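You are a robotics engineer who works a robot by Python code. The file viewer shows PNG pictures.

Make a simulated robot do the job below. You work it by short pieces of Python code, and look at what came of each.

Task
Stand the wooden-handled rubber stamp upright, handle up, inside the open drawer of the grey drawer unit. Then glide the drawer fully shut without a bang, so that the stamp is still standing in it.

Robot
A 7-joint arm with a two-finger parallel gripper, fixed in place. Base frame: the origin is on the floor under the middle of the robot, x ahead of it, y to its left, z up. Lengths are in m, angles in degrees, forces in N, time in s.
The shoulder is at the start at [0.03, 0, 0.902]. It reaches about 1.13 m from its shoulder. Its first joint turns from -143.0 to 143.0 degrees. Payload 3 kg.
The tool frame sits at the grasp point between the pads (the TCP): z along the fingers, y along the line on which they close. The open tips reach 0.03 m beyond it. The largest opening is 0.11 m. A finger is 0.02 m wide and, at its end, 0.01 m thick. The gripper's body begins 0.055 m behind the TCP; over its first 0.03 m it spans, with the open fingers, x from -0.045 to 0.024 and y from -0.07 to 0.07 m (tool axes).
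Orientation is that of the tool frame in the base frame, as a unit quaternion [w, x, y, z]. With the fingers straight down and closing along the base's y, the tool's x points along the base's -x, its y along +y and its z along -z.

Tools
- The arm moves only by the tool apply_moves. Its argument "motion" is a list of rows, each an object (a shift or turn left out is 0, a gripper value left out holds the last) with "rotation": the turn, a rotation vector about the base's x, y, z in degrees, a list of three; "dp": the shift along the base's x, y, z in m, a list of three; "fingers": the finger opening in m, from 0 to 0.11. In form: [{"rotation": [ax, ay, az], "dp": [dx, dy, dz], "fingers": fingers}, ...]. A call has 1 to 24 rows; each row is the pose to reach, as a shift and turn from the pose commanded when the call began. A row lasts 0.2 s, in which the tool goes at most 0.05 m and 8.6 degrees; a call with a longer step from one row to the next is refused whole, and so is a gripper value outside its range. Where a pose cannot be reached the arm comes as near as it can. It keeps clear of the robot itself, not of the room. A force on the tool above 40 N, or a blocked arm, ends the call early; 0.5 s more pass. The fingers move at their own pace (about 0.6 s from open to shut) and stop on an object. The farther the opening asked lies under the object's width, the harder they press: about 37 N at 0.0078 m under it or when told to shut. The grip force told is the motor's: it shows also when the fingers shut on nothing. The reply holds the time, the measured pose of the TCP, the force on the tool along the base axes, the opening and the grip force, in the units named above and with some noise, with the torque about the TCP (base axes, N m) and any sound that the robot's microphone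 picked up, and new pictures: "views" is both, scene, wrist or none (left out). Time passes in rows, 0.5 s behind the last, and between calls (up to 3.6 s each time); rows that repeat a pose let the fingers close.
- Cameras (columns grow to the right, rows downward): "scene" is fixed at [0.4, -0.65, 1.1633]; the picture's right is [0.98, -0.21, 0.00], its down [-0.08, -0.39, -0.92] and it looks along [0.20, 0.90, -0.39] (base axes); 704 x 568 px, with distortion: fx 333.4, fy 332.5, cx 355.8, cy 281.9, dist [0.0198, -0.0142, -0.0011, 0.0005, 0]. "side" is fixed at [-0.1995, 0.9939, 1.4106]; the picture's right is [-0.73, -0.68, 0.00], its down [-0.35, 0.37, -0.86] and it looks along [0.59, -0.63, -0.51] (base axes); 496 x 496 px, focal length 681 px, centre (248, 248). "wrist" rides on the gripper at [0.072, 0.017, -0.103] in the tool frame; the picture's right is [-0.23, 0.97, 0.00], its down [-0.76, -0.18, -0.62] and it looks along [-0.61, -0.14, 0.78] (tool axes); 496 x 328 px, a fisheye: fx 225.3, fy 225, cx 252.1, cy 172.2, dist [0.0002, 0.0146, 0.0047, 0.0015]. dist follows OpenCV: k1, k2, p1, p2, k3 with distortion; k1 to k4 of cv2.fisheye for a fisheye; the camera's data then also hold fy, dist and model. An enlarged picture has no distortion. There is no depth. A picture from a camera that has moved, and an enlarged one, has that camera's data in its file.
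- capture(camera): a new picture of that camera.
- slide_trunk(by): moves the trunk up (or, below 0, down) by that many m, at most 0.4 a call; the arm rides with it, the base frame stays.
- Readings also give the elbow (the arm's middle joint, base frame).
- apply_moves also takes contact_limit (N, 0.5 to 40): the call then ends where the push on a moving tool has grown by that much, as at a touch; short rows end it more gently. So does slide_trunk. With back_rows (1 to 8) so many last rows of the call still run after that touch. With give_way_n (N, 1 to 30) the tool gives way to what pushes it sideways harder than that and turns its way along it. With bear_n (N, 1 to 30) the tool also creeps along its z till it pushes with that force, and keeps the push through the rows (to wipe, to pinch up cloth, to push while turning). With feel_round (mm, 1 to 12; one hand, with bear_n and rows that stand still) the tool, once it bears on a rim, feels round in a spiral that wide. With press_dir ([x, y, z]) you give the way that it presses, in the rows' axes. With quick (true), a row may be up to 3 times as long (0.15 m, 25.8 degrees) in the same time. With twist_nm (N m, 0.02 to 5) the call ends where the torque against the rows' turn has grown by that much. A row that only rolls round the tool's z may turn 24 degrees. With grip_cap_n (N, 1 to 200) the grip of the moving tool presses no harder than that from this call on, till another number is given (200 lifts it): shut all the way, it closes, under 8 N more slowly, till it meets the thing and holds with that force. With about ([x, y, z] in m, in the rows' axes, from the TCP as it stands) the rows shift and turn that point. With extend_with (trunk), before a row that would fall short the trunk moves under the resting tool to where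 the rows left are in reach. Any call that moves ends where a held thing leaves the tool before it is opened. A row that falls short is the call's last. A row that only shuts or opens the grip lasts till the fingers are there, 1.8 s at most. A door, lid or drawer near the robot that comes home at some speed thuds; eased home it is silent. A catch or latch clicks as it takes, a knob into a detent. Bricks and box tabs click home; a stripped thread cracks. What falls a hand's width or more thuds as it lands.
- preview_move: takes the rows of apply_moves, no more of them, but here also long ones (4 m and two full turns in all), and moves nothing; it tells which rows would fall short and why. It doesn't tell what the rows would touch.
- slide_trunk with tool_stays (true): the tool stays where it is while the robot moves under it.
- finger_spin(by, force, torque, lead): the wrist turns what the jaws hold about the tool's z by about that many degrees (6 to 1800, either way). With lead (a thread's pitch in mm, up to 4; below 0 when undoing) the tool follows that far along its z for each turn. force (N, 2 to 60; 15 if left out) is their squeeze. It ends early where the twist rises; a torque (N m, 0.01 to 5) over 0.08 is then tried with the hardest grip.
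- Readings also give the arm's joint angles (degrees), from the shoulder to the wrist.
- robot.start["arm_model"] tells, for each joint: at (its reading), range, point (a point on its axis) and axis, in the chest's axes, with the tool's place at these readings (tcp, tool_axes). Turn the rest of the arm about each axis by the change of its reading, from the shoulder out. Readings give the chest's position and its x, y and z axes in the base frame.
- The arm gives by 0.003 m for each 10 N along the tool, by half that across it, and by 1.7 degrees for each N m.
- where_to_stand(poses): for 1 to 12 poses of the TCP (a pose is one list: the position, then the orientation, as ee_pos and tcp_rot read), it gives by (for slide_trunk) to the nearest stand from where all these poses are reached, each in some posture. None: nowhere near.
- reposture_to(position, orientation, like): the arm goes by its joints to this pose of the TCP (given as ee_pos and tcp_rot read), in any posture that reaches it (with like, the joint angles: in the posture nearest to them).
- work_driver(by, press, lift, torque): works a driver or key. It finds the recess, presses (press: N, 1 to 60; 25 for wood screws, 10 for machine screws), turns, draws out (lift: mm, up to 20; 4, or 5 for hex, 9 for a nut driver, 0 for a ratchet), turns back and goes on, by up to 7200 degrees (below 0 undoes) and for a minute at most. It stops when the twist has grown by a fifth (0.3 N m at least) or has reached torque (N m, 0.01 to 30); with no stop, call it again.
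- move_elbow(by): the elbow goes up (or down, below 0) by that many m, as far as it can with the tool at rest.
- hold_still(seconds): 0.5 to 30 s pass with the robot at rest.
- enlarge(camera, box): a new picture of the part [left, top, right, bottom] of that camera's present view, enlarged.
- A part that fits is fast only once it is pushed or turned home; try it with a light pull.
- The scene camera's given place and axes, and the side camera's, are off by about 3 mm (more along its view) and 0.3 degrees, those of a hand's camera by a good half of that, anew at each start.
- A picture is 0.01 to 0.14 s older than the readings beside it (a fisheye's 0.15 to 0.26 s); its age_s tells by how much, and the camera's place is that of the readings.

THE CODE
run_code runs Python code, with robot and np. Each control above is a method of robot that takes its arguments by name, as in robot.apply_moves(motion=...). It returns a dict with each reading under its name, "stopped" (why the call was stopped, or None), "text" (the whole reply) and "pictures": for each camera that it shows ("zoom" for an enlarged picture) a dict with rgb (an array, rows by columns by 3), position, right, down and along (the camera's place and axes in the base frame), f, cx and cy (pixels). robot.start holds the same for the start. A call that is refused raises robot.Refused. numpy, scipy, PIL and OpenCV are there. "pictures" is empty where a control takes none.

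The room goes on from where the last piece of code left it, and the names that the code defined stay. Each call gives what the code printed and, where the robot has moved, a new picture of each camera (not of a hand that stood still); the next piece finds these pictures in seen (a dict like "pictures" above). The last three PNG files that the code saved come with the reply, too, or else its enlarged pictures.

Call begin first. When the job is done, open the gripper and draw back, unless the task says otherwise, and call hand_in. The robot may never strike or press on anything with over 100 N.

Request:
begin()

```text
The code runs in /workdir/runs/start0.
time: 0.0
ee_pos: [0.2629, 0.6089, 1.1475]
tcp_rot: [0.0, 0.0, 1.0, 0.0]
force: [0.7, 1.6, -0.4]
ft_torque: [0.02, 0.02, 0.03]
finger_gap: 0.1102
grasp_force: 0.0
joint angles: [-64.0, 17.2, -2.9, 3.4, 4.0, 38.2, 70.3]
elbow: [0.1829, 0.3846, 1.3581]
trunk travel left (down, up): [-0.28, 0.21]
chest position: [0.0003, 0.0003, 0.9849]
chest axes: [[1.0, -0.0004, -0.0003], [0.0004, 1.0, -0.0001], [0.0003, 0.0001, 1.0]]
at 0 s; pictures: scene, wrist, side
```

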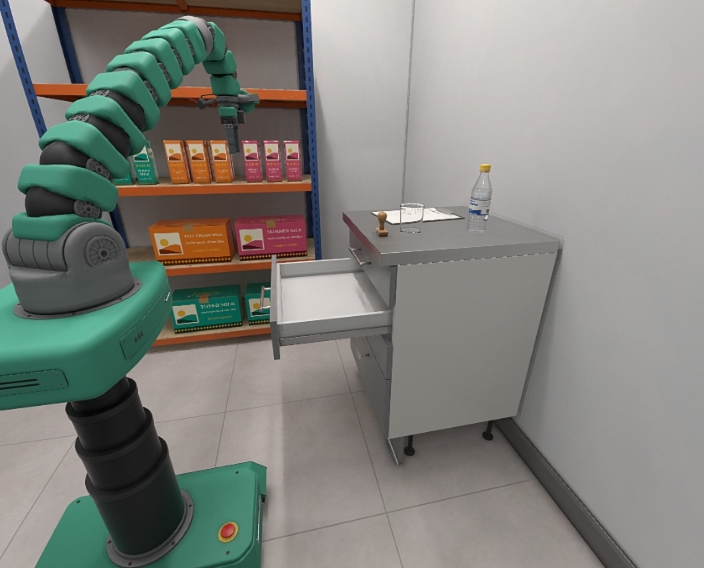

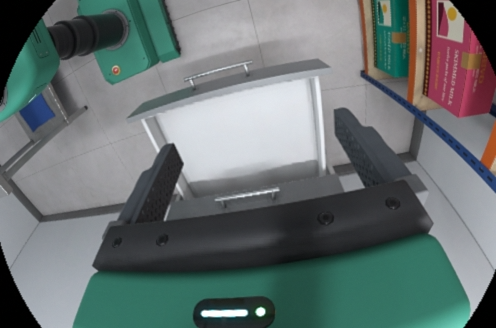

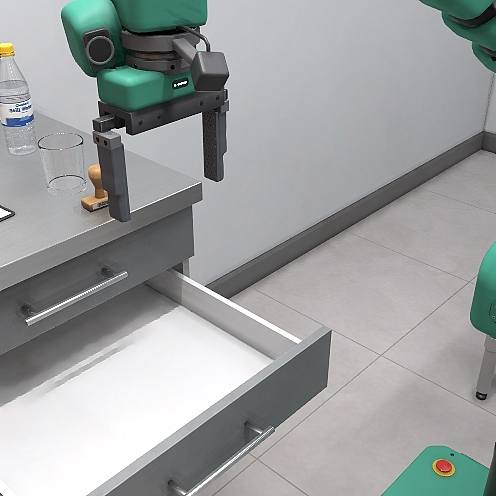

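```python
import json
print({k:v for k,v in robot.start.items() if k not in ('pictures','text')})
for c,p in robot.start['pictures'].items():
    print(c,{k:(v if k!='rgb' else v.shape) for k,v in p.items()})
z1=robot.enlarge(camera='scene',box=[340,170,460,270])
z2=robot.enlarge(camera='side',box=[20,120,140,240])
z3=robot.enlarge(camera='scene',box=[240,220,420,400])
for z in (z1,z2,z3): print({k:(v if k!='rgb' else v.shape) for k,v in z['pictures']['zoom'].items()})
```

```text
{'stopped': None, 'time': 0.0, 'ee_pos': [0.2629, 0.6089, 1.1475], 'tcp_rot': [0.0, 0.0, 1.0, 0.0], 'force': [0.7, 1.6, -0.4], 'ft_torque': [0.02, 0.02, 0.03], 'finger_gap': 0.1102, 'grasp_force': 0.0, 'joint angles': [-64.0, 17.2, -2.9, 3.4, 4.0, 38.2, 70.3], 'elbow': [0.1829, 0.3846, 1.3581], 'trunk travel left (down, up)': [-0.28, 0.21], 'chest position': [0.0003, 0.0003, 0.9849], 'chest axes': [[1.0, -0.0004, -0.0003], [0.0004, 1.0, -0.0001], [0.0003, 0.0001, 1.0]], 'arm_model': {'at': [-64.01, 17.2, -2.92, 3.37, 3.98, 38.24, 70.26], 'range': [[-141.0, 141.0], [-24.0, 37.0], [-36.0, 36.0], [-17.0, 37.0], [-164.0, 164.0], [-39.0, 39.0], [-172.0, 172.0]], 'point': [[0.0297, -0.0001, -0.0835], [0.0568, 0.0556, 0.1296], [0.1029, 0.1585, 0.219], [0.1813, 0.386, 0.376], [0.2034, 0.4475, 0.4061], [0.2615, 0.6093, 0.3592], [0.2615, 0.6093, 0.2992]], 'axis': [[0.0003, 0.0001, -1.0], [-2.6967, 1.3145, -0.0007], [0.5447, 1.1165, -1.5674], [-3.7165, 1.4571, -0.2535], [0.3067, 0.855, 0.4183], [-2.8237, 1.0134, -0.001], [0.0003, -0.0001, -1.0]], 'slides': [False, False, False, False, False, False, False], 'tcp': [0.2616, 0.6093, 0.1642], 'tool_axes': [[-1.0, 0.0, -0.0003], [0.0, 1.0, -0.0001], [0.0003, -0.0001, -1.0]]}}
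scene {'position': array([ 0.4   , -0.65  ,  1.1633]), 'right': array([ 0.9772, -0.2124,  0.    ]), 'down': array([-0.0839, -0.3858, -0.9187]), 'along': array([ 0.1951,  0.8978, -0.3948]), 'f': 333.4, 'cx': 355.8, 'cy': 281.9, 'fy': 332.5, 'dist': array([ 0.0198, -0.0142, -0.0011,  0.0005,  0.    ]), 'model': 'radial', 'age_s': 0.051, 'rgb': (568, 704, 3)}
wrist {'position': array([0.1909, 0.6283, 1.2512]), 'right': array([ 0.2281,  0.9736, -0.0011]), 'down': array([ 0.7616, -0.1778,  0.6232]), 'along': array([ 0.6066, -0.1431, -0.782 ]), 'f': 225.3, 'cx': 252.1, 'cy': 172.2, 'fy': 225.0, 'dist': array([0.0002, 0.0146, 0.0047, 0.0015]), 'model': 'fisheye', 'age_s': 0.197, 'rgb': (328, 496, 3)}
side {'position': array([-0.1995,  0.9939,  1.4106]), 'right': array([-0.7288, -0.6847,  0.    ]), 'down': array([-0.3481,  0.3706, -0.8611]), 'along': array([ 0.5896, -0.6276, -0.5084]), 'f': 681.4, 'cx': 248.0, 'cy': 248.0, 'age_s': 0.048, 'rgb': (496, 496, 3)}
{'position': array([ 0.4   , -0.65  ,  1.1633]), 'right': array([ 0.9772, -0.2124,  0.    ]), 'down': array([-0.0839, -0.3858, -0.9187]), 'along': array([ 0.1951,  0.8978, -0.3948]), 'f': 1898.1, 'cx': 101.0, 'cy': 636.9, 'age_s': 0.051, 'rgb': (570, 704, 3)}
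{'position': array([-0.1995,  0.9939,  1.4106]), 'right': array([-0.7288, -0.6847,  0.    ]), 'down': array([-0.3481,  0.3706, -0.8611]), 'along': array([ 0.5896, -0.6276, -0.5084]), 'f': 2816.3, 'cx': 942.4, 'cy': 529.1, 'age_s': 0.048, 'rgb': (496, 496, 3)}
{'position': array([ 0.4   , -0.65  ,  1.1633]), 'right': array([ 0.9772, -0.2124,  0.    ]), 'down': array([-0.0839, -0.3858, -0.9187]), 'along': array([ 0.1951,  0.8978, -0.3948]), 'f': 1053.5, 'cx': 433.3, 'cy': 195.7, 'age_s': 0.051, 'rgb': (570, 704, 3)}
at 0 s; pictures: 002_zoom.png, 003_zoom.png, 004_zoom.png
```

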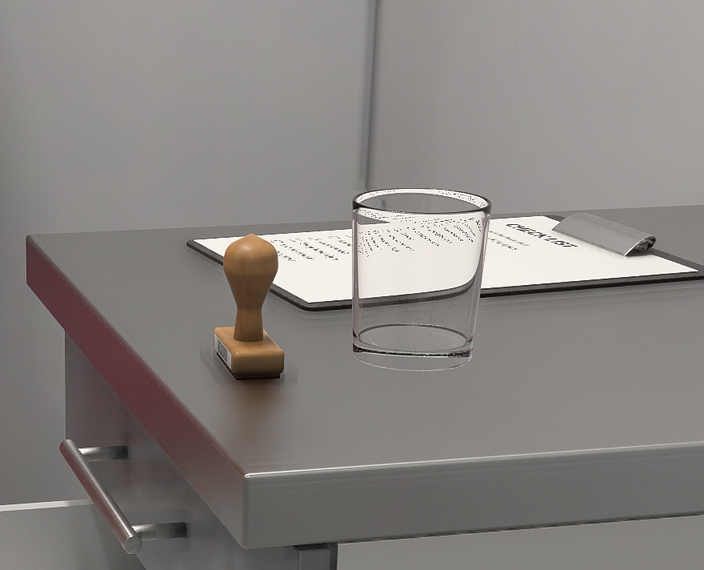

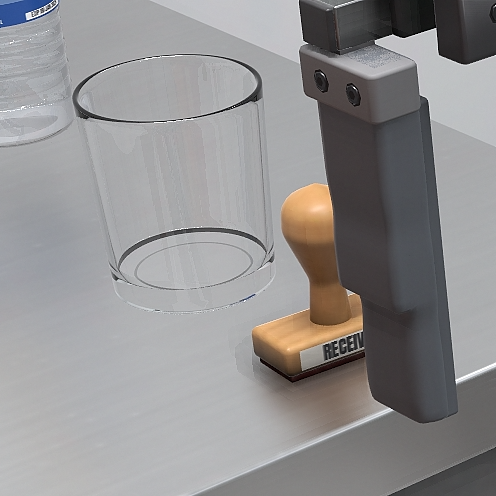

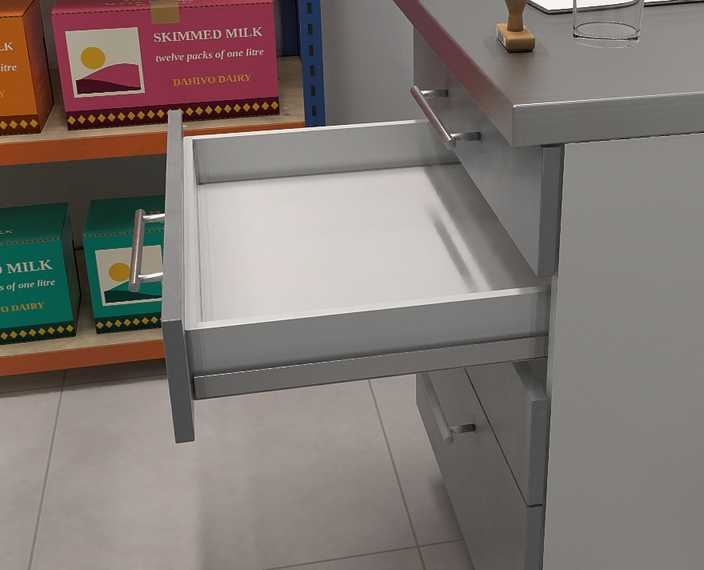

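```python
import cv2
from PIL import Image, ImageDraw
from scipy.spatial.transform import Rotation as Rot
np.set_printoptions(precision=4,suppress=True)
def Km(p): return np.array([[p['f'],0,p['cx']],[0,p.get('fy',p['f']),p['cy']],[0,0,1.]])
def Rm(p): return np.array([p['right'],p['down'],p['along']],float).T
def ray(p,u,v):
    pt=np.array([[[u,v]]],float)
    m=p.get('model')
    if m=='fisheye': n=cv2.fisheye.undistortPoints(pt,Km(p),np.array(p['dist'],float))[0,0]
    elif m=='radial': n=cv2.undistortPoints(pt,Km(p),np.array(p['dist'],float))[0,0]
    else: n=np.array([(u-p['cx'])/p['f'],(v-p['cy'])/p.get('fy',p['f'])])
    d=Rm(p)@np.array([n[0],n[1],1.]); return np.array(p['position'],float),d/np.linalg.norm(d)
def proj(p,X):
    c=Rm(p).T@(np.array(X,float)-p['position'])
    m=p.get('model')
    if m=='fisheye': return cv2.fisheye.projectPoints(c.reshape(1,1,3),np.zeros(3),np.zeros(3),Km(p),np.array(p['dist'],float))[0][0,0]
    if m=='radial': return cv2.projectPoints(c.reshape(1,1,3),np.zeros(3),np.zeros(3),Km(p),np.array(p['dist'],float))[0][0,0]
    return np.array([p['cx']+p['f']*c[0]/c[2],p['cy']+p.get('fy',p['f'])*c[1]/c[2]])
def tri(*obs):
    A=np.zeros((3,3));b=np.zeros(3);rs=[]
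    for p,u,v in obs:
        o,d=ray(p,u,v);M=np.eye(3)-np.outer(d,d);A+=M;b+=M@o;rs.append((o,M))
    X=np.linalg.solve(A,b)
    return X,np.array([np.linalg.norm(M@(X-o)) for o,M in rs])
def onz(p,u,v,z):
    o,d=ray(p,u,v);return o+d*(z-o[2])/d[2]
Z1,Z2,Z3=[z['pictures']['zoom'] for z in (z1,z2,z3)]
S0=robot.start['pictures']
print('stamp top',tri((Z1,251,234),(Z2,316,185)))
print('stamp neck base',tri((Z1,249,339),(Z2,330,317)))
print('glass top',tri((Z1,422,201),(Z2,168,88)))
print('glass bot',tri((Z1,412,352),(Z2,194,278)))
print('top corner near',tri((Z1,246,476),(S0['side'],202,182)))
print('drawer front corner',tri((Z3,163,320),(S0['side'],331,329)))
print('handle end',tri((Z3,134,288),(S0['side'],272,430)))
print('upper handle end',tri((Z3,451,145),(S0['side'],126,275)),tri((Z3,414,89),(S0['side'],27,322)))
a=robot.enlarge(camera='side',box=[160,240,360,440])
b=robot.enlarge(camera='side',box=[130,370,300,496])
c=robot.enlarge(camera='wrist',box=[110,40,360,230])
```

```text
stamp top (array([0.7148, 0.3947, 0.9465]), array([0., 0.]))
stamp neck base (array([0.7158, 0.3948, 0.8857]), array([0.0005, 0.0005]))
glass top (array([0.8173, 0.3951, 0.961 ]), array([0.0002, 0.0002]))
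glass bot (array([0.8177, 0.3959, 0.8715]), array([0., 0.]))
top corner near (array([0.6593, 0.2053, 0.8673]), array([0.0005, 0.0005]))
drawer front corner (array([0.3403, 0.2065, 0.6893]), array([0.0024, 0.0024]))
handle end (array([0.3   , 0.4041, 0.6227]), array([0.0027, 0.0027]))
upper handle end (array([0.6492, 0.4046, 0.7584]), array([0.0002, 0.0002])) (array([0.6475, 0.601 , 0.7627]), array([0.0009, 0.0009]))
at 0 s; pictures: 005_zoom.png, 006_zoom.png, 007_zoom.png
```

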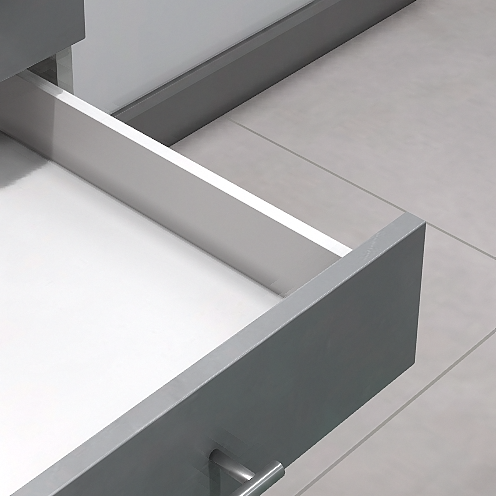

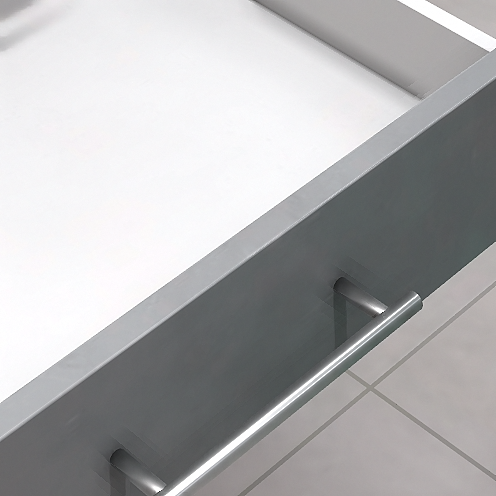

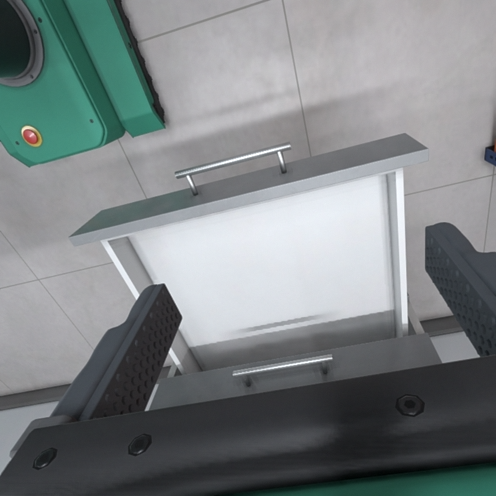

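```python
A,B,C=[z['pictures']['zoom'] for z in (a,b,c)]
print('front top outer corner -y',tri((Z3,163,320),(A,426,222),(C,70,237)))
print('front top inner corner -y',tri((Z3,182,319),(A,407,212),(C,75,245)))
print('front bottom outer corner -y',tri((Z3,175,443),(A,415,364)))
print('front top outer +y',tri((Z3,168,111),(C,428,148)))
print('front top inner +y',tri((Z3,182,110),(C,429,160)))
print('handle -y',tri((Z3,134,288),(B,416,299),(C,176,174)))
print('handle +y',tri((Z3,139,212),(C,290,147)))
print('upper front bottom -y',tri((Z3,538,277),(A,86,37)))
print('floor corner +y front',tri((Z3,197,184),(C,387,176)))
for z in (0.58,0.59,0.6,0.61):
    print(z,'floor edge side',onz(A,283,297,z),onz(A,60,165,z),'scene far',onz(Z3,197,184,z),onz(Z3,455,163,z))
print('side top', onz(A,352,250,0.66),onz(A,28,70,0.66),onz(Z3,186,329,0.66),onz(Z3,537,291,0.66))
print('side top tri',tri((A,352,250),(Z3,186,329)))
for z in(0.867,): print('top edge',onz(Z1,246,476,z),onz(Z1,27,236,z),onz(S0['side'],202,182,z),onz(S0['side'],2,267,z))
e=robot.enlarge(camera='scene',box=[365,205,405,245])
f=robot.enlarge(camera='scene',box=[345,260,425,340])
```

```text
front top outer corner -y (array([0.3406, 0.2057, 0.6892]), array([0.0025, 0.0009, 0.0018]))
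front top inner corner -y (array([0.3568, 0.2051, 0.6887]), array([0.0022, 0.0017, 0.0009]))
front bottom outer corner -y (array([0.3388, 0.2053, 0.5572]), array([0.0029, 0.0029]))
front top outer +y (array([0.3374, 0.7977, 0.6912]), array([0.0028, 0.0028]))
front top inner +y (array([0.3555, 0.7999, 0.6903]), array([0.0018, 0.0018]))
handle -y (array([0.3008, 0.4017, 0.6239]), array([0.0033, 0.0027, 0.0007]))
handle +y (array([0.3004, 0.5995, 0.6271]), array([0.0045, 0.0045]))
upper front bottom -y (array([0.6892, 0.2048, 0.6943]), array([0.0013, 0.0013]))
floor corner +y front (array([0.3791, 0.7526, 0.6007]), array([0.0142, 0.0142]))
0.58 floor edge side [0.4456 0.2357 0.58  ] [0.696  0.2357 0.58  ] scene far [0.3649 0.7904 0.58  ] [0.7469 0.7918 0.58  ]
0.59 floor edge side [0.4378 0.2448 0.59  ] [0.6852 0.2448 0.59  ] scene far [0.3655 0.7657 0.59  ] [0.7409 0.7671 0.59  ]
0.6 floor edge side [0.43   0.2539 0.6   ] [0.6745 0.2539 0.6   ] scene far [0.3661 0.741  0.6   ] [0.735  0.7424 0.6   ]
0.61 floor edge side [0.4223 0.263  0.61  ] [0.6637 0.263  0.61  ] scene far [0.3667 0.7163 0.61  ] [0.7291 0.7177 0.61  ]
side top [0.3817 0.2366 0.66  ] [0.7301 0.2355 0.66  ] [0.3558 0.2352 0.66  ] [0.6988 0.2367 0.66  ]
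side top tri (array([0.3657, 0.2412, 0.663 ]), array([0.0115, 0.0115]))
top edge [0.6588 0.2048 0.867 ] [0.6579 0.8075 0.867 ] [0.6607 0.2044 0.867 ] [0.6612 0.616  0.867 ]
at 0 s; pictures: 008_zoom.png, 009_zoom.png
```

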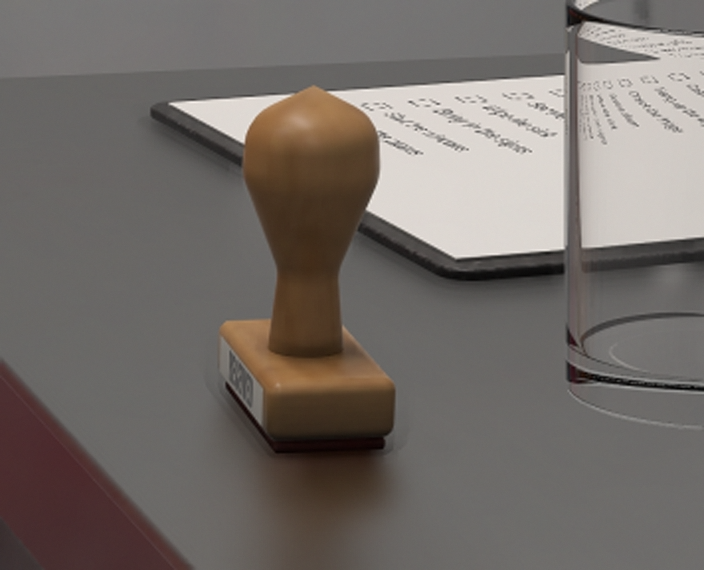

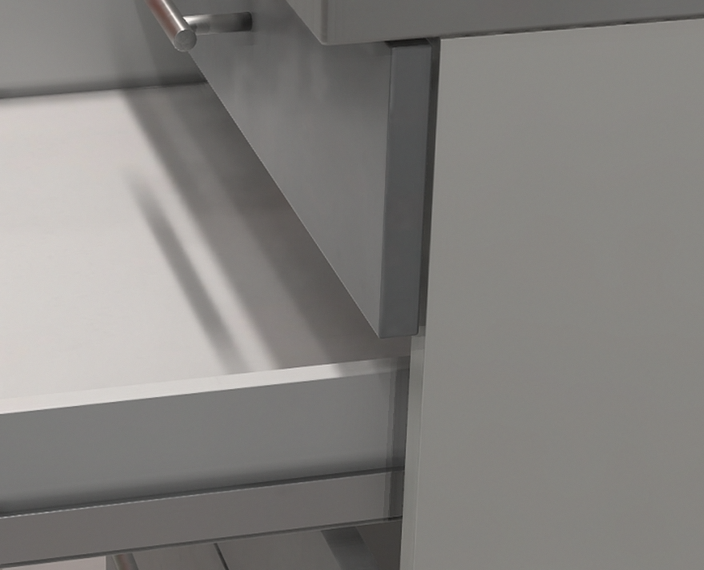

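```python
E=e['pictures']['zoom']
print('stamp base corners',onz(E,276,451,0.867),onz(E,385,449,0.867),onz(E,224,388,0.867),onz(Z2,293,382,0.867),onz(Z2,260,361,0.867))
def at_y(p,u,v,y):
    o,d=ray(p,u,v);return o+d*(y-o[1])/d[1]
for uv in [(315,86),(243,160),(381,160),(276,272),(338,272),(270,345),(343,345)]: print(uv,at_y(E,*uv,0.395))
def q2R(q): return Rot.from_quat([q[1],q[2],q[3],q[0]])
def R2q(R): x,y,z,w=R.as_quat(); return [float(w),float(x),float(y),float(z)]
Rdown=q2R([0,0,1,0])
def Rz(a): return Rot.from_euler('z',a,degrees=True)
def Ry(a): return Rot.from_euler('y',a,degrees=True)
def Rx(a): return Rot.from_euler('x',a,degrees=True)
print(robot.where_to_stand(poses=[[0.715,0.395,0.925]+R2q(Rdown),[0.715,0.395,1.05]+R2q(Rdown)])['text'])
for a_ in (0,90,-90):
    print(a_,robot.where_to_stand(poses=[[0.5,0.5,0.645]+R2q(Rz(a_)*Rdown),[0.5,0.5,0.8]+R2q(Rz(a_)*Rdown)])['text'])
print(robot.preview_move(motion=[{'dp':[0.452,-0.214,-0.07]},{'dp':[0.452,-0.214,-0.222]}])['text'])
```

```text
stamp base corners [0.7031 0.3758 0.867 ] [0.7282 0.3721 0.867 ] [0.7064 0.4329 0.867 ] [0.7106 0.4202 0.867 ] [0.7366 0.4184 0.867 ]
(315, 86) [0.7155 0.395  0.9469]
(243, 160) [0.6989 0.395  0.9307]
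(381, 160) [0.7319 0.395  0.9292]
(276, 272) [0.7075 0.395  0.9042]
(338, 272) [0.7225 0.395  0.9035]
(270, 345) [0.7066 0.395  0.887 ]
(343, 345) [0.7243 0.395  0.886 ]
by: None
0 by: 0.0
90 by: 0.0
-90 by: 0.0
would fall short: row 1, 2 (row 1: joint 6 at its end (1 is at the shoulder); short by 0.223 m and 0.0 degrees; no clear posture reaches the last pose from here; it does with the tool turned by [15.0, 0.0, 0.0] degrees about the base axes; with extend_with the robot looks for a place from which the rows are in reach)
at 0 s; pictures: scene, wrist, side
```

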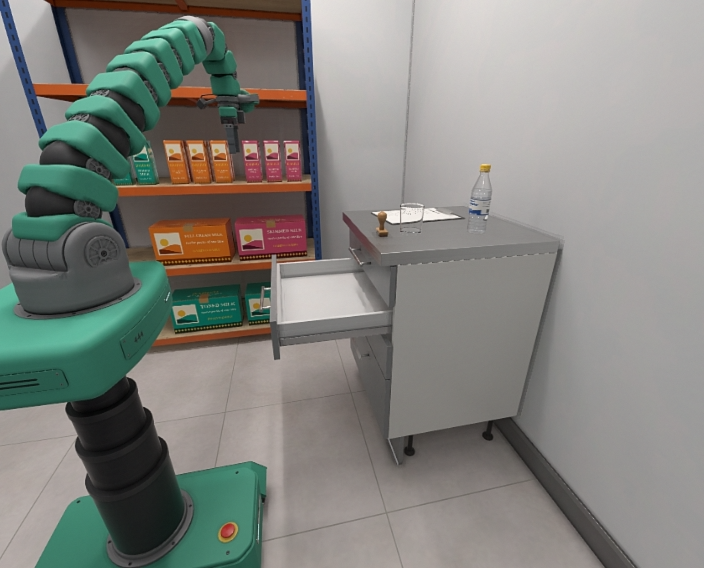

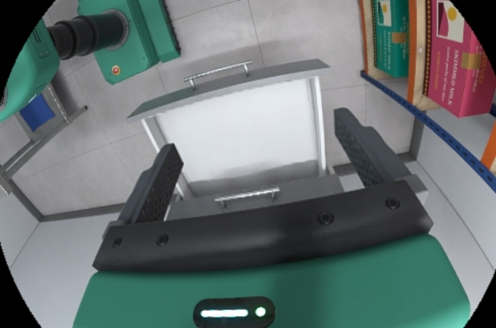

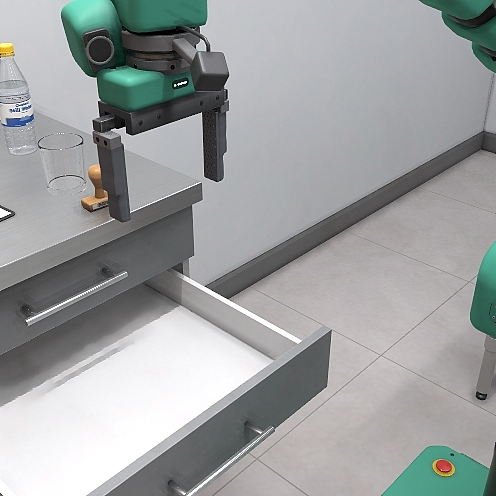

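```python
st=np.array([0.7155,0.395,0.93])
def wts(ps): 
    r=robot.where_to_stand(poses=[list(map(float,p))+R2q(R) for p,R in ps]); return r.get('by')
for z in (0.92,0.95,0.98,1.02):
    print(z,[ (t,wts([([st[0],st[1],z],Ry(-t)*Rdown)])) for t in (0,10,20,30,45)])
for t in (15,30,45):
  for yaw in (0,90,-90):
    print('place',t,yaw,wts([([0.5,0.5,0.65],Rz(yaw)*Ry(-t)*Rdown),([0.5,0.5,0.8],Rz(yaw)*Ry(-t)*Rdown)]))
for t in (45,60,75,90):
    print('push',t,[wts([([x,0.5,0.625],Ry(-t)*Rdown)]) for x in (0.25,0.3,0.45,0.65)],wts([([x,0.5,0.625],Ry(-t)*Rdown) for x in (0.25,0.3,0.45,0.65)]))
```

```text
0.92 [(0, None), (10, 0.2), (20, 0.1), (30, 0.0), (45, 0.0)]
0.95 [(0, None), (10, 0.2), (20, 0.1), (30, 0.0), (45, 0.0)]
0.98 [(0, None), (10, 0.2), (20, 0.1), (30, 0.0), (45, 0.0)]
1.02 [(0, None), (10, 0.2), (20, 0.2), (30, 0.1), (45, 0.0)]
place 15 0 0.0
place 15 90 0.0
place 15 -90 0.0
place 30 0 0.0
place 30 90 0.0
place 30 -90 None
place 45 0 0.0
place 45 90 0.0
place 45 -90 None
push 45 [0.0, 0.0, 0.0, 0.0] 0.0
push 60 [0.0, 0.0, 0.0, 0.0] 0.0
push 75 [0.0, 0.0, 0.0, 0.0] 0.0
push 90 [0.0, 0.0, 0.0, -0.1] -0.1
at 0 s; pictures: scene, wrist, side
```

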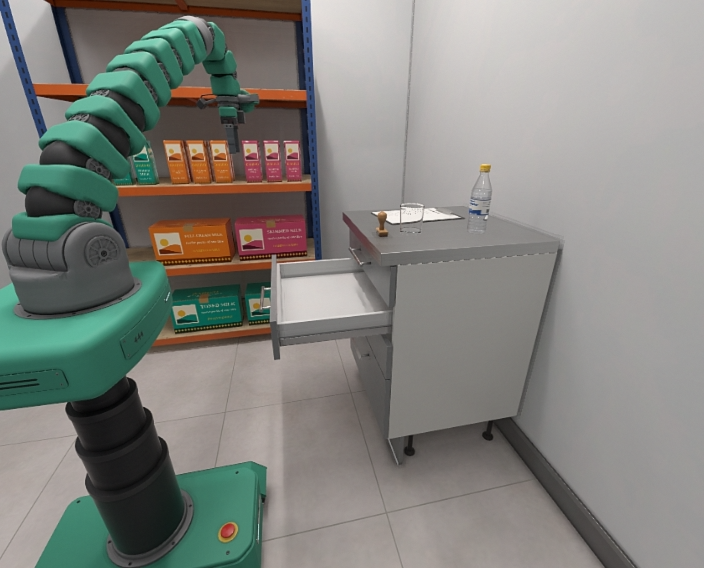

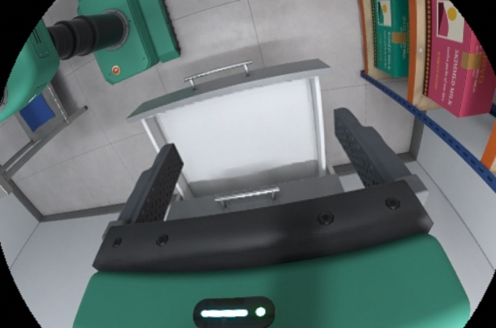

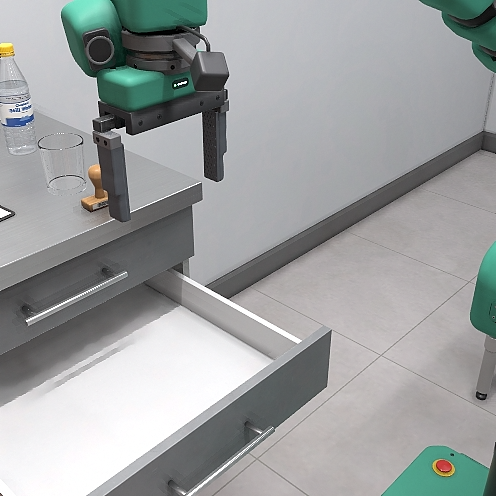

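```python
cur={}
def upd(r):
    cur['p']=np.array(r['ee_pos'],float); cur['R']=q2R(r['tcp_rot']); cur['r']=r
    return r
def show(r):
    print('t',r['time'],'p',r['ee_pos'],'q',r['tcp_rot'],'F',r['force'],'gap',r['finger_gap'],'gf',r['grasp_force'],'J',r['joint angles'],'elbow',r['elbow'],'trunk',r['trunk travel left (down, up)'],'stopped',r['stopped'])
    extra=[l for l in r['text'].split('\n') if not l.startswith(('time','ee_pos','tcp_rot','force:','ft_torque','finger_gap','grasp_force','joint angles','elbow','trunk travel','chest'))]
    if extra: print('   ',extra)
def rows_to(p,R,step=0.03,astep=5,fingers=None,ease=True,nmin=1):
    dp=np.array(p,float)-cur['p']; rv=(R*cur['R'].inv()).as_rotvec(degrees=True)
    k=1.5 if ease else 1
    n=max(nmin,int(np.ceil(k*np.linalg.norm(dp)/step)),int(np.ceil(k*np.linalg.norm(rv)/astep)))
    rows=[]
    for i in range(1,n+1):
        s=i/n
        if ease: s=3*s*s-2*s**3
        row={'dp':[float(x) for x in dp*s],'rotation':[float(x) for x in rv*s]}
        if fingers is not None: row['fingers']=fingers
        rows.append(row)
    return rows
def goto(p,R,step=0.03,astep=5,fingers=None,ease=True,nmin=1,**kw):
    rows=rows_to(p,R,step,astep,fingers,ease,nmin)
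    assert len(rows)<=24,len(rows)
    r=upd(robot.apply_moves(motion=rows,**kw)); show(r); return r
def prev(p,R,step=0.04,astep=8):
    rows=rows_to(p,R,step,astep,ease=False)
    print(robot.preview_move(motion=rows)['text'])
r=upd(robot.slide_trunk(by=0.1)); show(r)
Rg=Ry(-30)*Rdown
tz=Rg.apply([0,0,1])
hov=st-0.13*tz
print(hov)
prev(hov,Rg)
```

```text
t 1.8 p [0.2626, 0.6094, 1.2467] q [-0.001, 0.0, 1.0, 0.0] F [0.1, -0.2, 0.2] gap 0.1102 gf 0.0 J [-63.4, 17.2, -3.3, 3.4, 4.5, 38.2, 70.4] elbow [0.1816, 0.3858, 1.4633] trunk [-0.38, 0.11] stopped None
[0.6505 0.395  1.0426]
every row is in reach
at 2 s; pictures: scene, wrist, side
```

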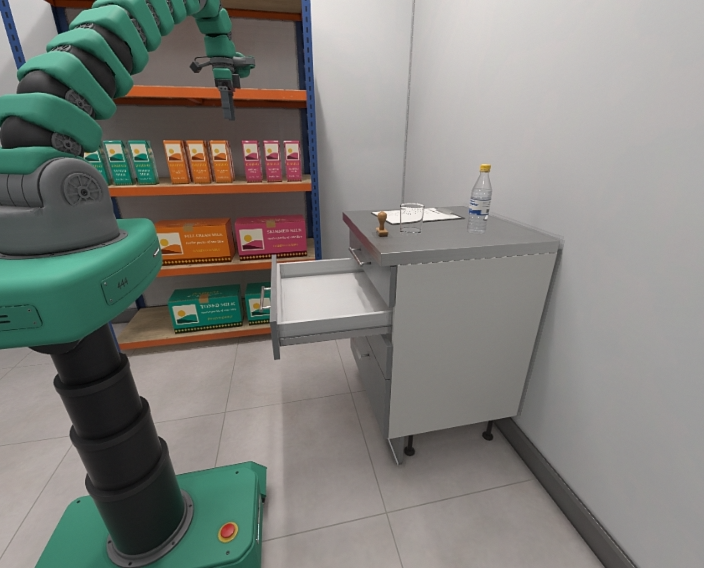

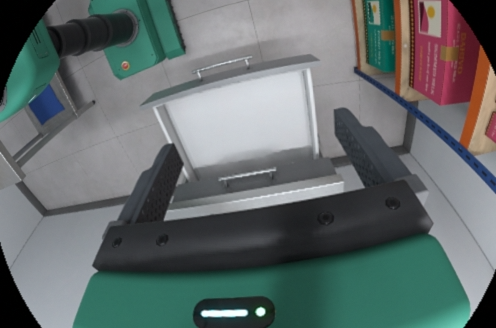

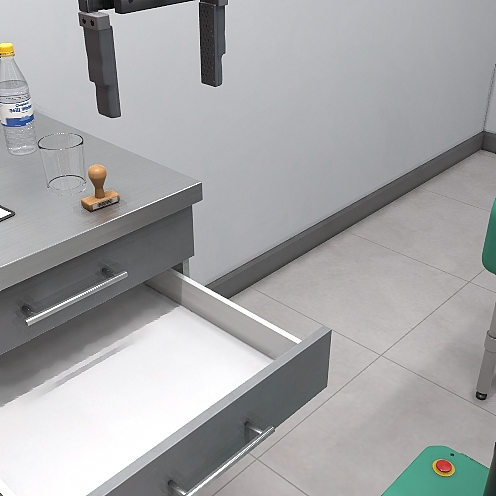

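```python
g=robot.enlarge(camera='side',box=[60,145,143,228]); G=g['pictures']['zoom']
ref_top=robot.enlarge(camera='scene',box=[335,150,575,290])['pictures']['zoom']
goto(hov,Rg,step=0.04)
w=robot.enlarge(camera='wrist',box=[170,60,350,240]); W=w['pictures']['zoom']
print(proj(W,[0.7155,0.395,0.9469]),proj(W,[0.7155,0.395,0.93]))
```

```text
t 6.8 p [0.6502, 0.3962, 1.0443] q [0.258, -0.003, 0.966, -0.001] F [0.3, 0.5, 0.3] gap 0.1102 gf 0.1 J [-32.0, 16.8, -6.2, 16.4, -18.1, 14.2, 54.0] elbow [0.3642, 0.2814, 1.3739] trunk [-0.38, 0.11] stopped None
    ["joints allow a turn about the tool's z of: [120.0, -230.0]"]
[229.1618 139.8249] [224.7014 108.3376]
at 7 s; pictures: scene, wrist, side, 069_zoom.png, 070_zoom.png, 072_zoom.png
```

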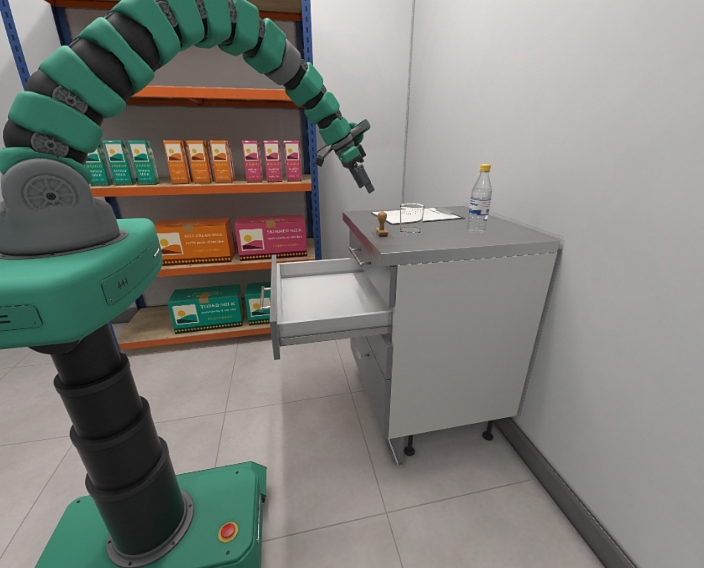

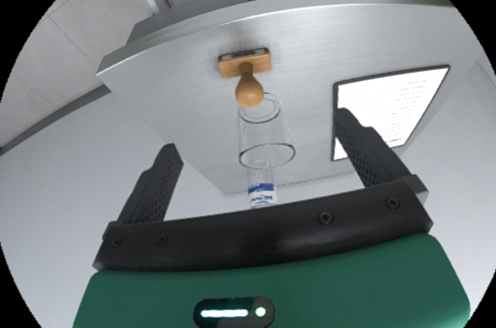

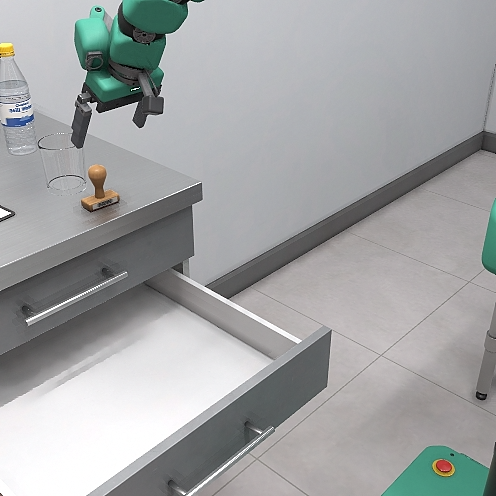

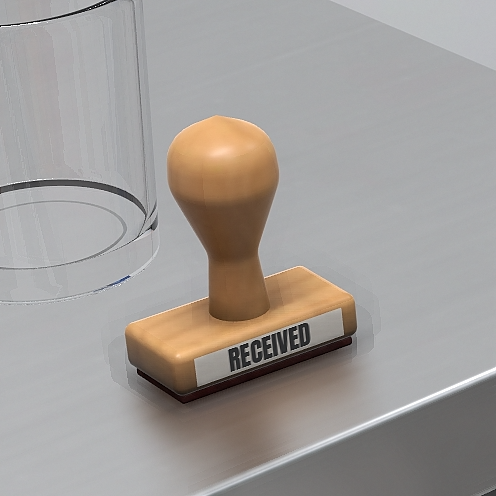

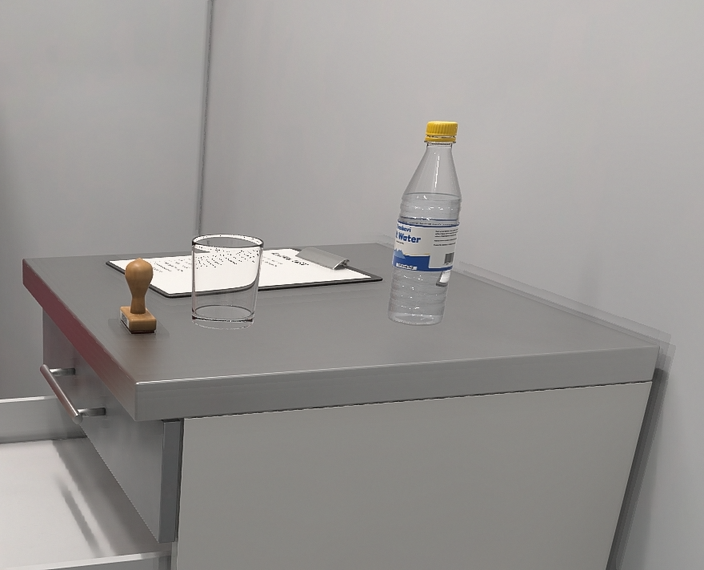

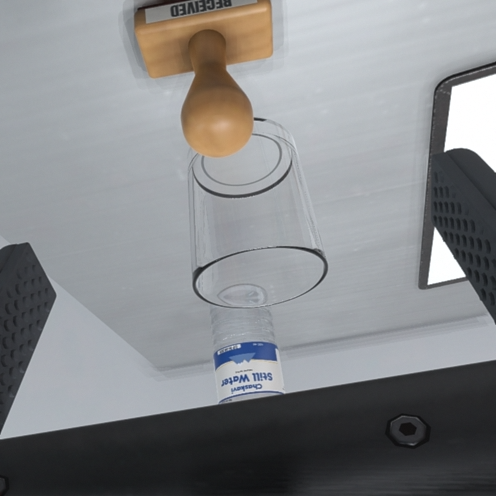

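```python
print('knob',tri((W,217,119),(G,223,170),(E,312,158)))
print('knob W+G',tri((W,217,119),(G,223,170)),'W+E',tri((W,217,119),(E,312,158)), 'onz',onz(W,217,119,0.931))
c1,c2,c3=onz(G,183,404,0.867),onz(G,352,344,0.867),onz(G,138,375,0.867)
print(c1,c2,c3,np.degrees(np.arctan2(*(c1-c2)[[0,1]])),np.linalg.norm(c1-c2),np.linalg.norm(c1-c3))
d1,d2=onz(W,150,78,0.885),onz(W,273,56,0.885); print(d1,d2,np.degrees(np.arctan2(*(d2-d1)[[0,1]])))
Rg=Rz(-6)*Ry(-30)*Rdown; tz=Rg.apply([0,0,1])
kn=np.array([0.717,0.394,0.930])
goto(kn-0.055*tz,Rg,step=0.015,fingers=0.075)
w=robot.enlarge(camera='wrist',box=[170,60,350,240]); W2=w['pictures']['zoom']
print(proj(W2,kn))
s=robot.enlarge(camera='scene',box=[345,165,435,245])
```

```text
knob (array([0.7162, 0.3926, 0.9311]), array([0.0028, 0.002 , 0.0016]))
knob W+G (array([0.7235, 0.3899, 0.9266]), array([0.0007, 0.0007])) W+E (array([0.7153, 0.3911, 0.9325]), array([0.0017, 0.0017])) onz [0.7196 0.3907 0.931 ]
[0.7103 0.421  0.867 ] [0.7056 0.364  0.867 ] [0.735  0.4191 0.867 ] 4.6977922173702655 0.05714918900622954 0.02477716758007603
[0.7319 0.3588 0.885 ] [0.7367 0.4201 0.885 ] 4.494065447024196
t 8.7 p [0.6886, 0.3964, 0.9787] q [0.261, 0.053, 0.964, -0.013] F [0.0, -0.3, 0.4] gap 0.075 gf 0.1 J [-27.6, 20.7, -8.3, 13.4, -21.3, 15.0, 62.8] elbow [0.4016, 0.2911, 1.3073] trunk [-0.38, 0.11] stopped None
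    ["joints allow a turn about the tool's z of: [110.0, -230.0]"]
[222.1653 188.776 ]
at 9 s; pictures: scene, wrist, side, 075_zoom.png, 076_zoom.png
```

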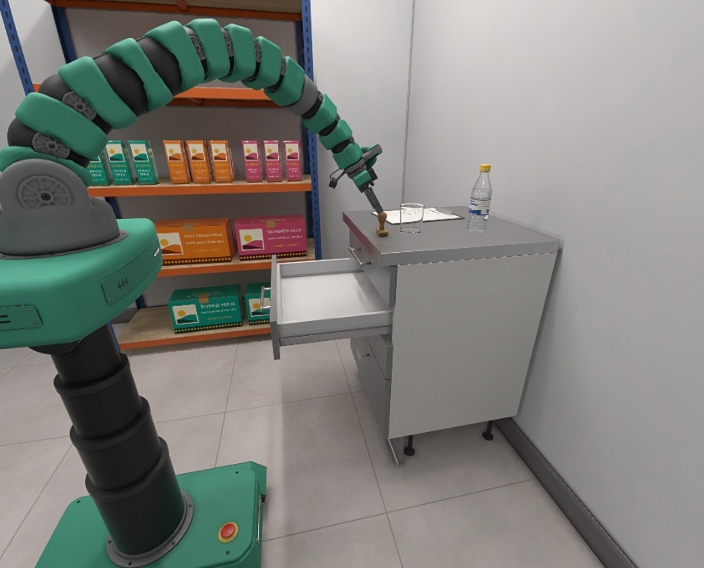

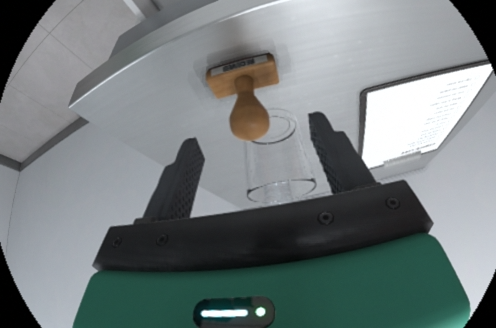

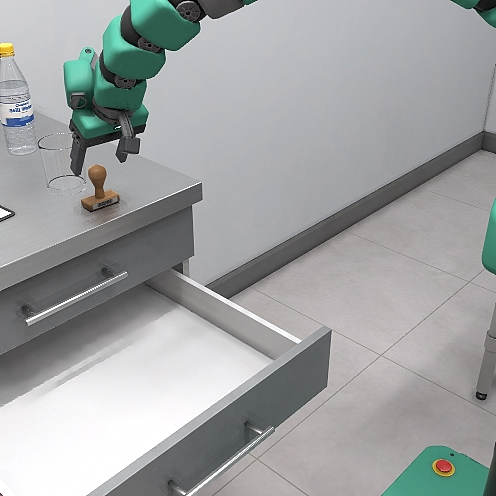

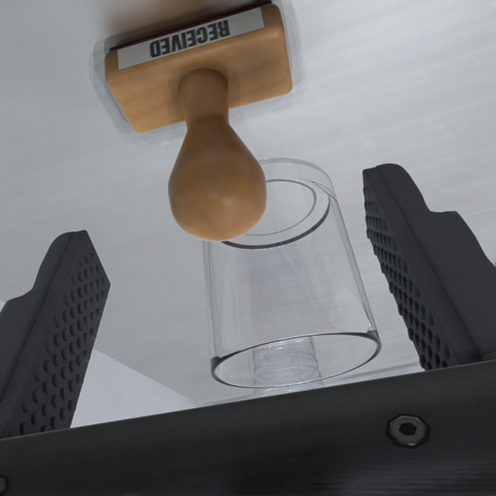

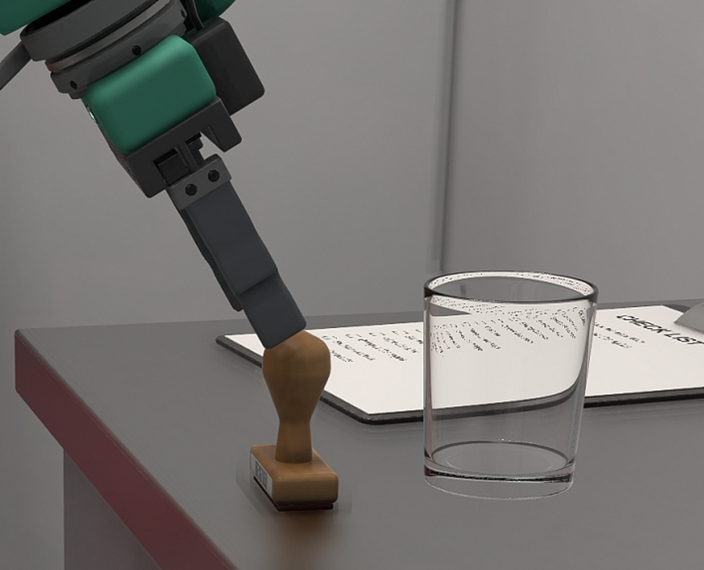

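```python
print(tri((W,217,119),(W2,217,192)),tri((W2,217,192),(E,312,158)),onz(W2,217,192,0.931))
kn=np.array([0.7175,0.392,0.930])
goto(kn-0.004*tz,Rg,step=0.008,fingers=0.075,contact_limit=4)
w=robot.enlarge(camera='wrist',box=[170,90,350,270]); W3=w['pictures']['zoom']
print(proj(W3,kn),proj(W3,cur['p']))
s=robot.enlarge(camera='scene',box=[345,175,435,245])
s2=robot.enlarge(camera='side',box=[50,120,150,220])
```

```text
(array([0.7289, 0.3894, 0.9223]), array([0.0002, 0.0002])) (array([0.7149, 0.3926, 0.9314]), array([0.0006, 0.0006])) [0.7165 0.3923 0.931 ]
t 11.8 p [0.7168, 0.3902, 0.9313] q [0.26, 0.054, 0.964, -0.014] F [-0.2, -0.2, 0.0] gap 0.075 gf 0.0 J [-25.6, 23.2, -8.2, 11.5, -23.5, 15.0, 62.4] elbow [0.43, 0.2862, 1.2643] trunk [-0.38, 0.11] stopped None
    ["joints allow a turn about the tool's z of: [140.0, -230.0]"]
[224.331 184.843] [216.7534 190.5161]
at 12 s; pictures: scene, wrist, side, 079_zoom.png, 080_zoom.png, 081_zoom.png
```

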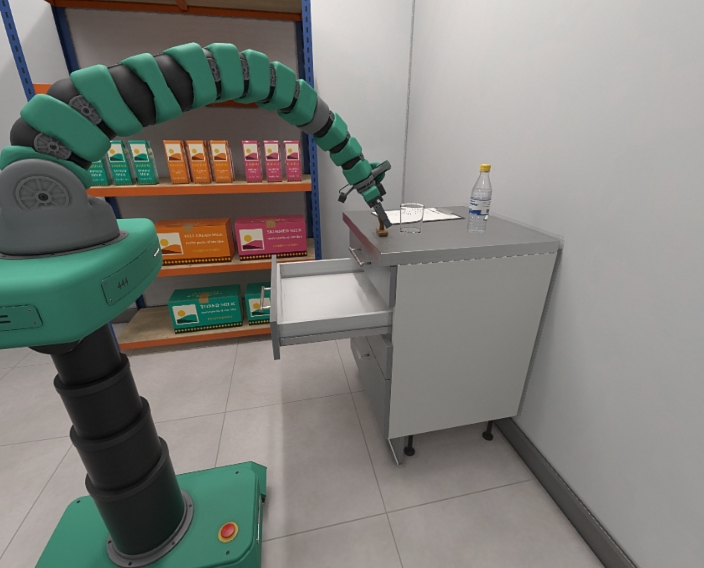

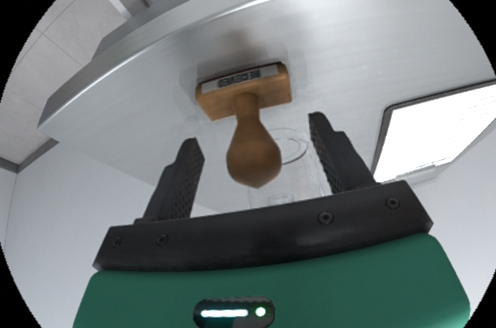

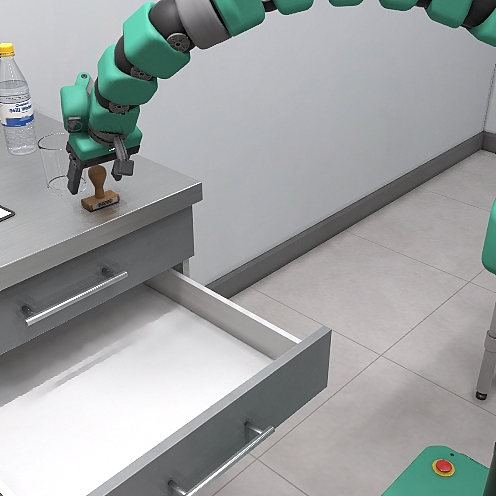

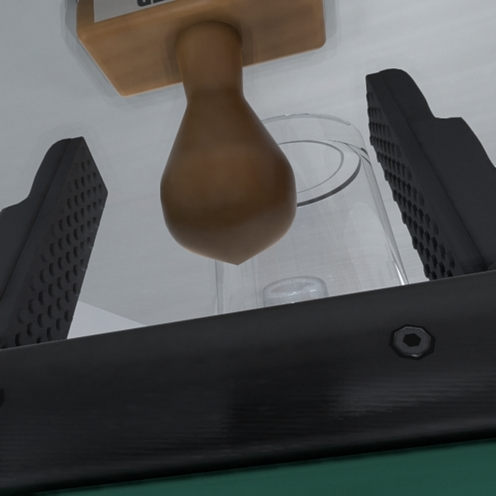

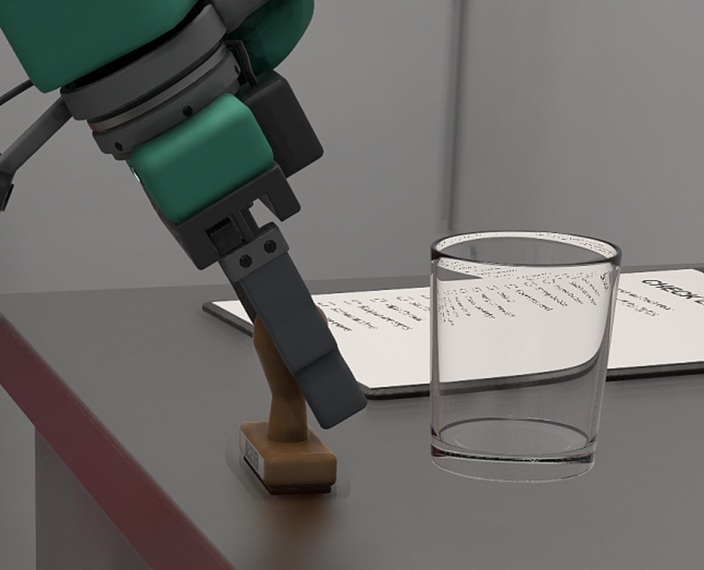

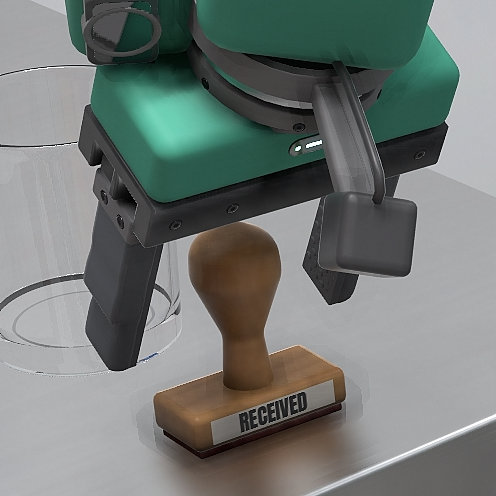

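```python
r=upd(robot.apply_moves(motion=[{'dp':[0,0.0025,0],'fingers':0.06},{'dp':[0,0.0025,0],'fingers':0.045},{'dp':[0,0.0025,0],'fingers':0.045}])); show(r)
r=upd(robot.apply_moves(motion=[{'fingers':0.0}]+[{'fingers':0.0}]*3,grip_cap_n=20)); show(r)
grasp_p=cur['p'].copy(); grasp_R=cur['R']
Wg=robot.enlarge(camera='wrist',box=[160,40,340,220])['pictures']['zoom']
s2=robot.enlarge(camera='side',box=[50,120,150,220])
r=robot.hold_still(seconds=1.0); show(r)
```

```text
t 12.7 p [0.716, 0.3931, 0.9326] q [0.255, 0.054, 0.965, -0.011] F [-0.1, 0.6, -0.5] gap 0.045 gf 0.1 J [-25.9, 23.4, -7.9, 11.2, -22.7, 15.4, 61.5] elbow [0.4337, 0.2895, 1.2651] trunk [-0.38, 0.11] stopped None
    ['mean force: [0.57, -0.4, 0.04]', "joints allow a turn about the tool's z of: [140.0, -230.0]"]
t 14.5 p [0.7153, 0.3938, 0.9336] q [0.257, 0.053, 0.965, -0.014] F [1.3, 0.1, 0.1] gap 0.03 gf 17.6 J [-25.8, 23.3, -8.1, 11.3, -23.1, 15.3, 61.9] elbow [0.4294, 0.2883, 1.2638] trunk [-0.38, 0.11] stopped None
    ['mean force: [0.08, -0.05, 0.09]', "joints allow a turn about the tool's z of: [140.0, -230.0]"]
t 15.5 p [0.7153, 0.3937, 0.9336] q [0.257, 0.053, 0.965, -0.014] F [0.8, -0.5, 0.5] gap 0.03 gf 17.6 J [-25.8, 23.3, -8.1, 11.3, -23.1, 15.3, 61.9] elbow [0.4294, 0.2883, 1.2638] trunk [-0.38, 0.11] stopped None
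    ['mean force: [-0.08, 0.15, -0.2]']
at 16 s; pictures: scene, wrist, side, 085_zoom.png, 086_zoom.png
```

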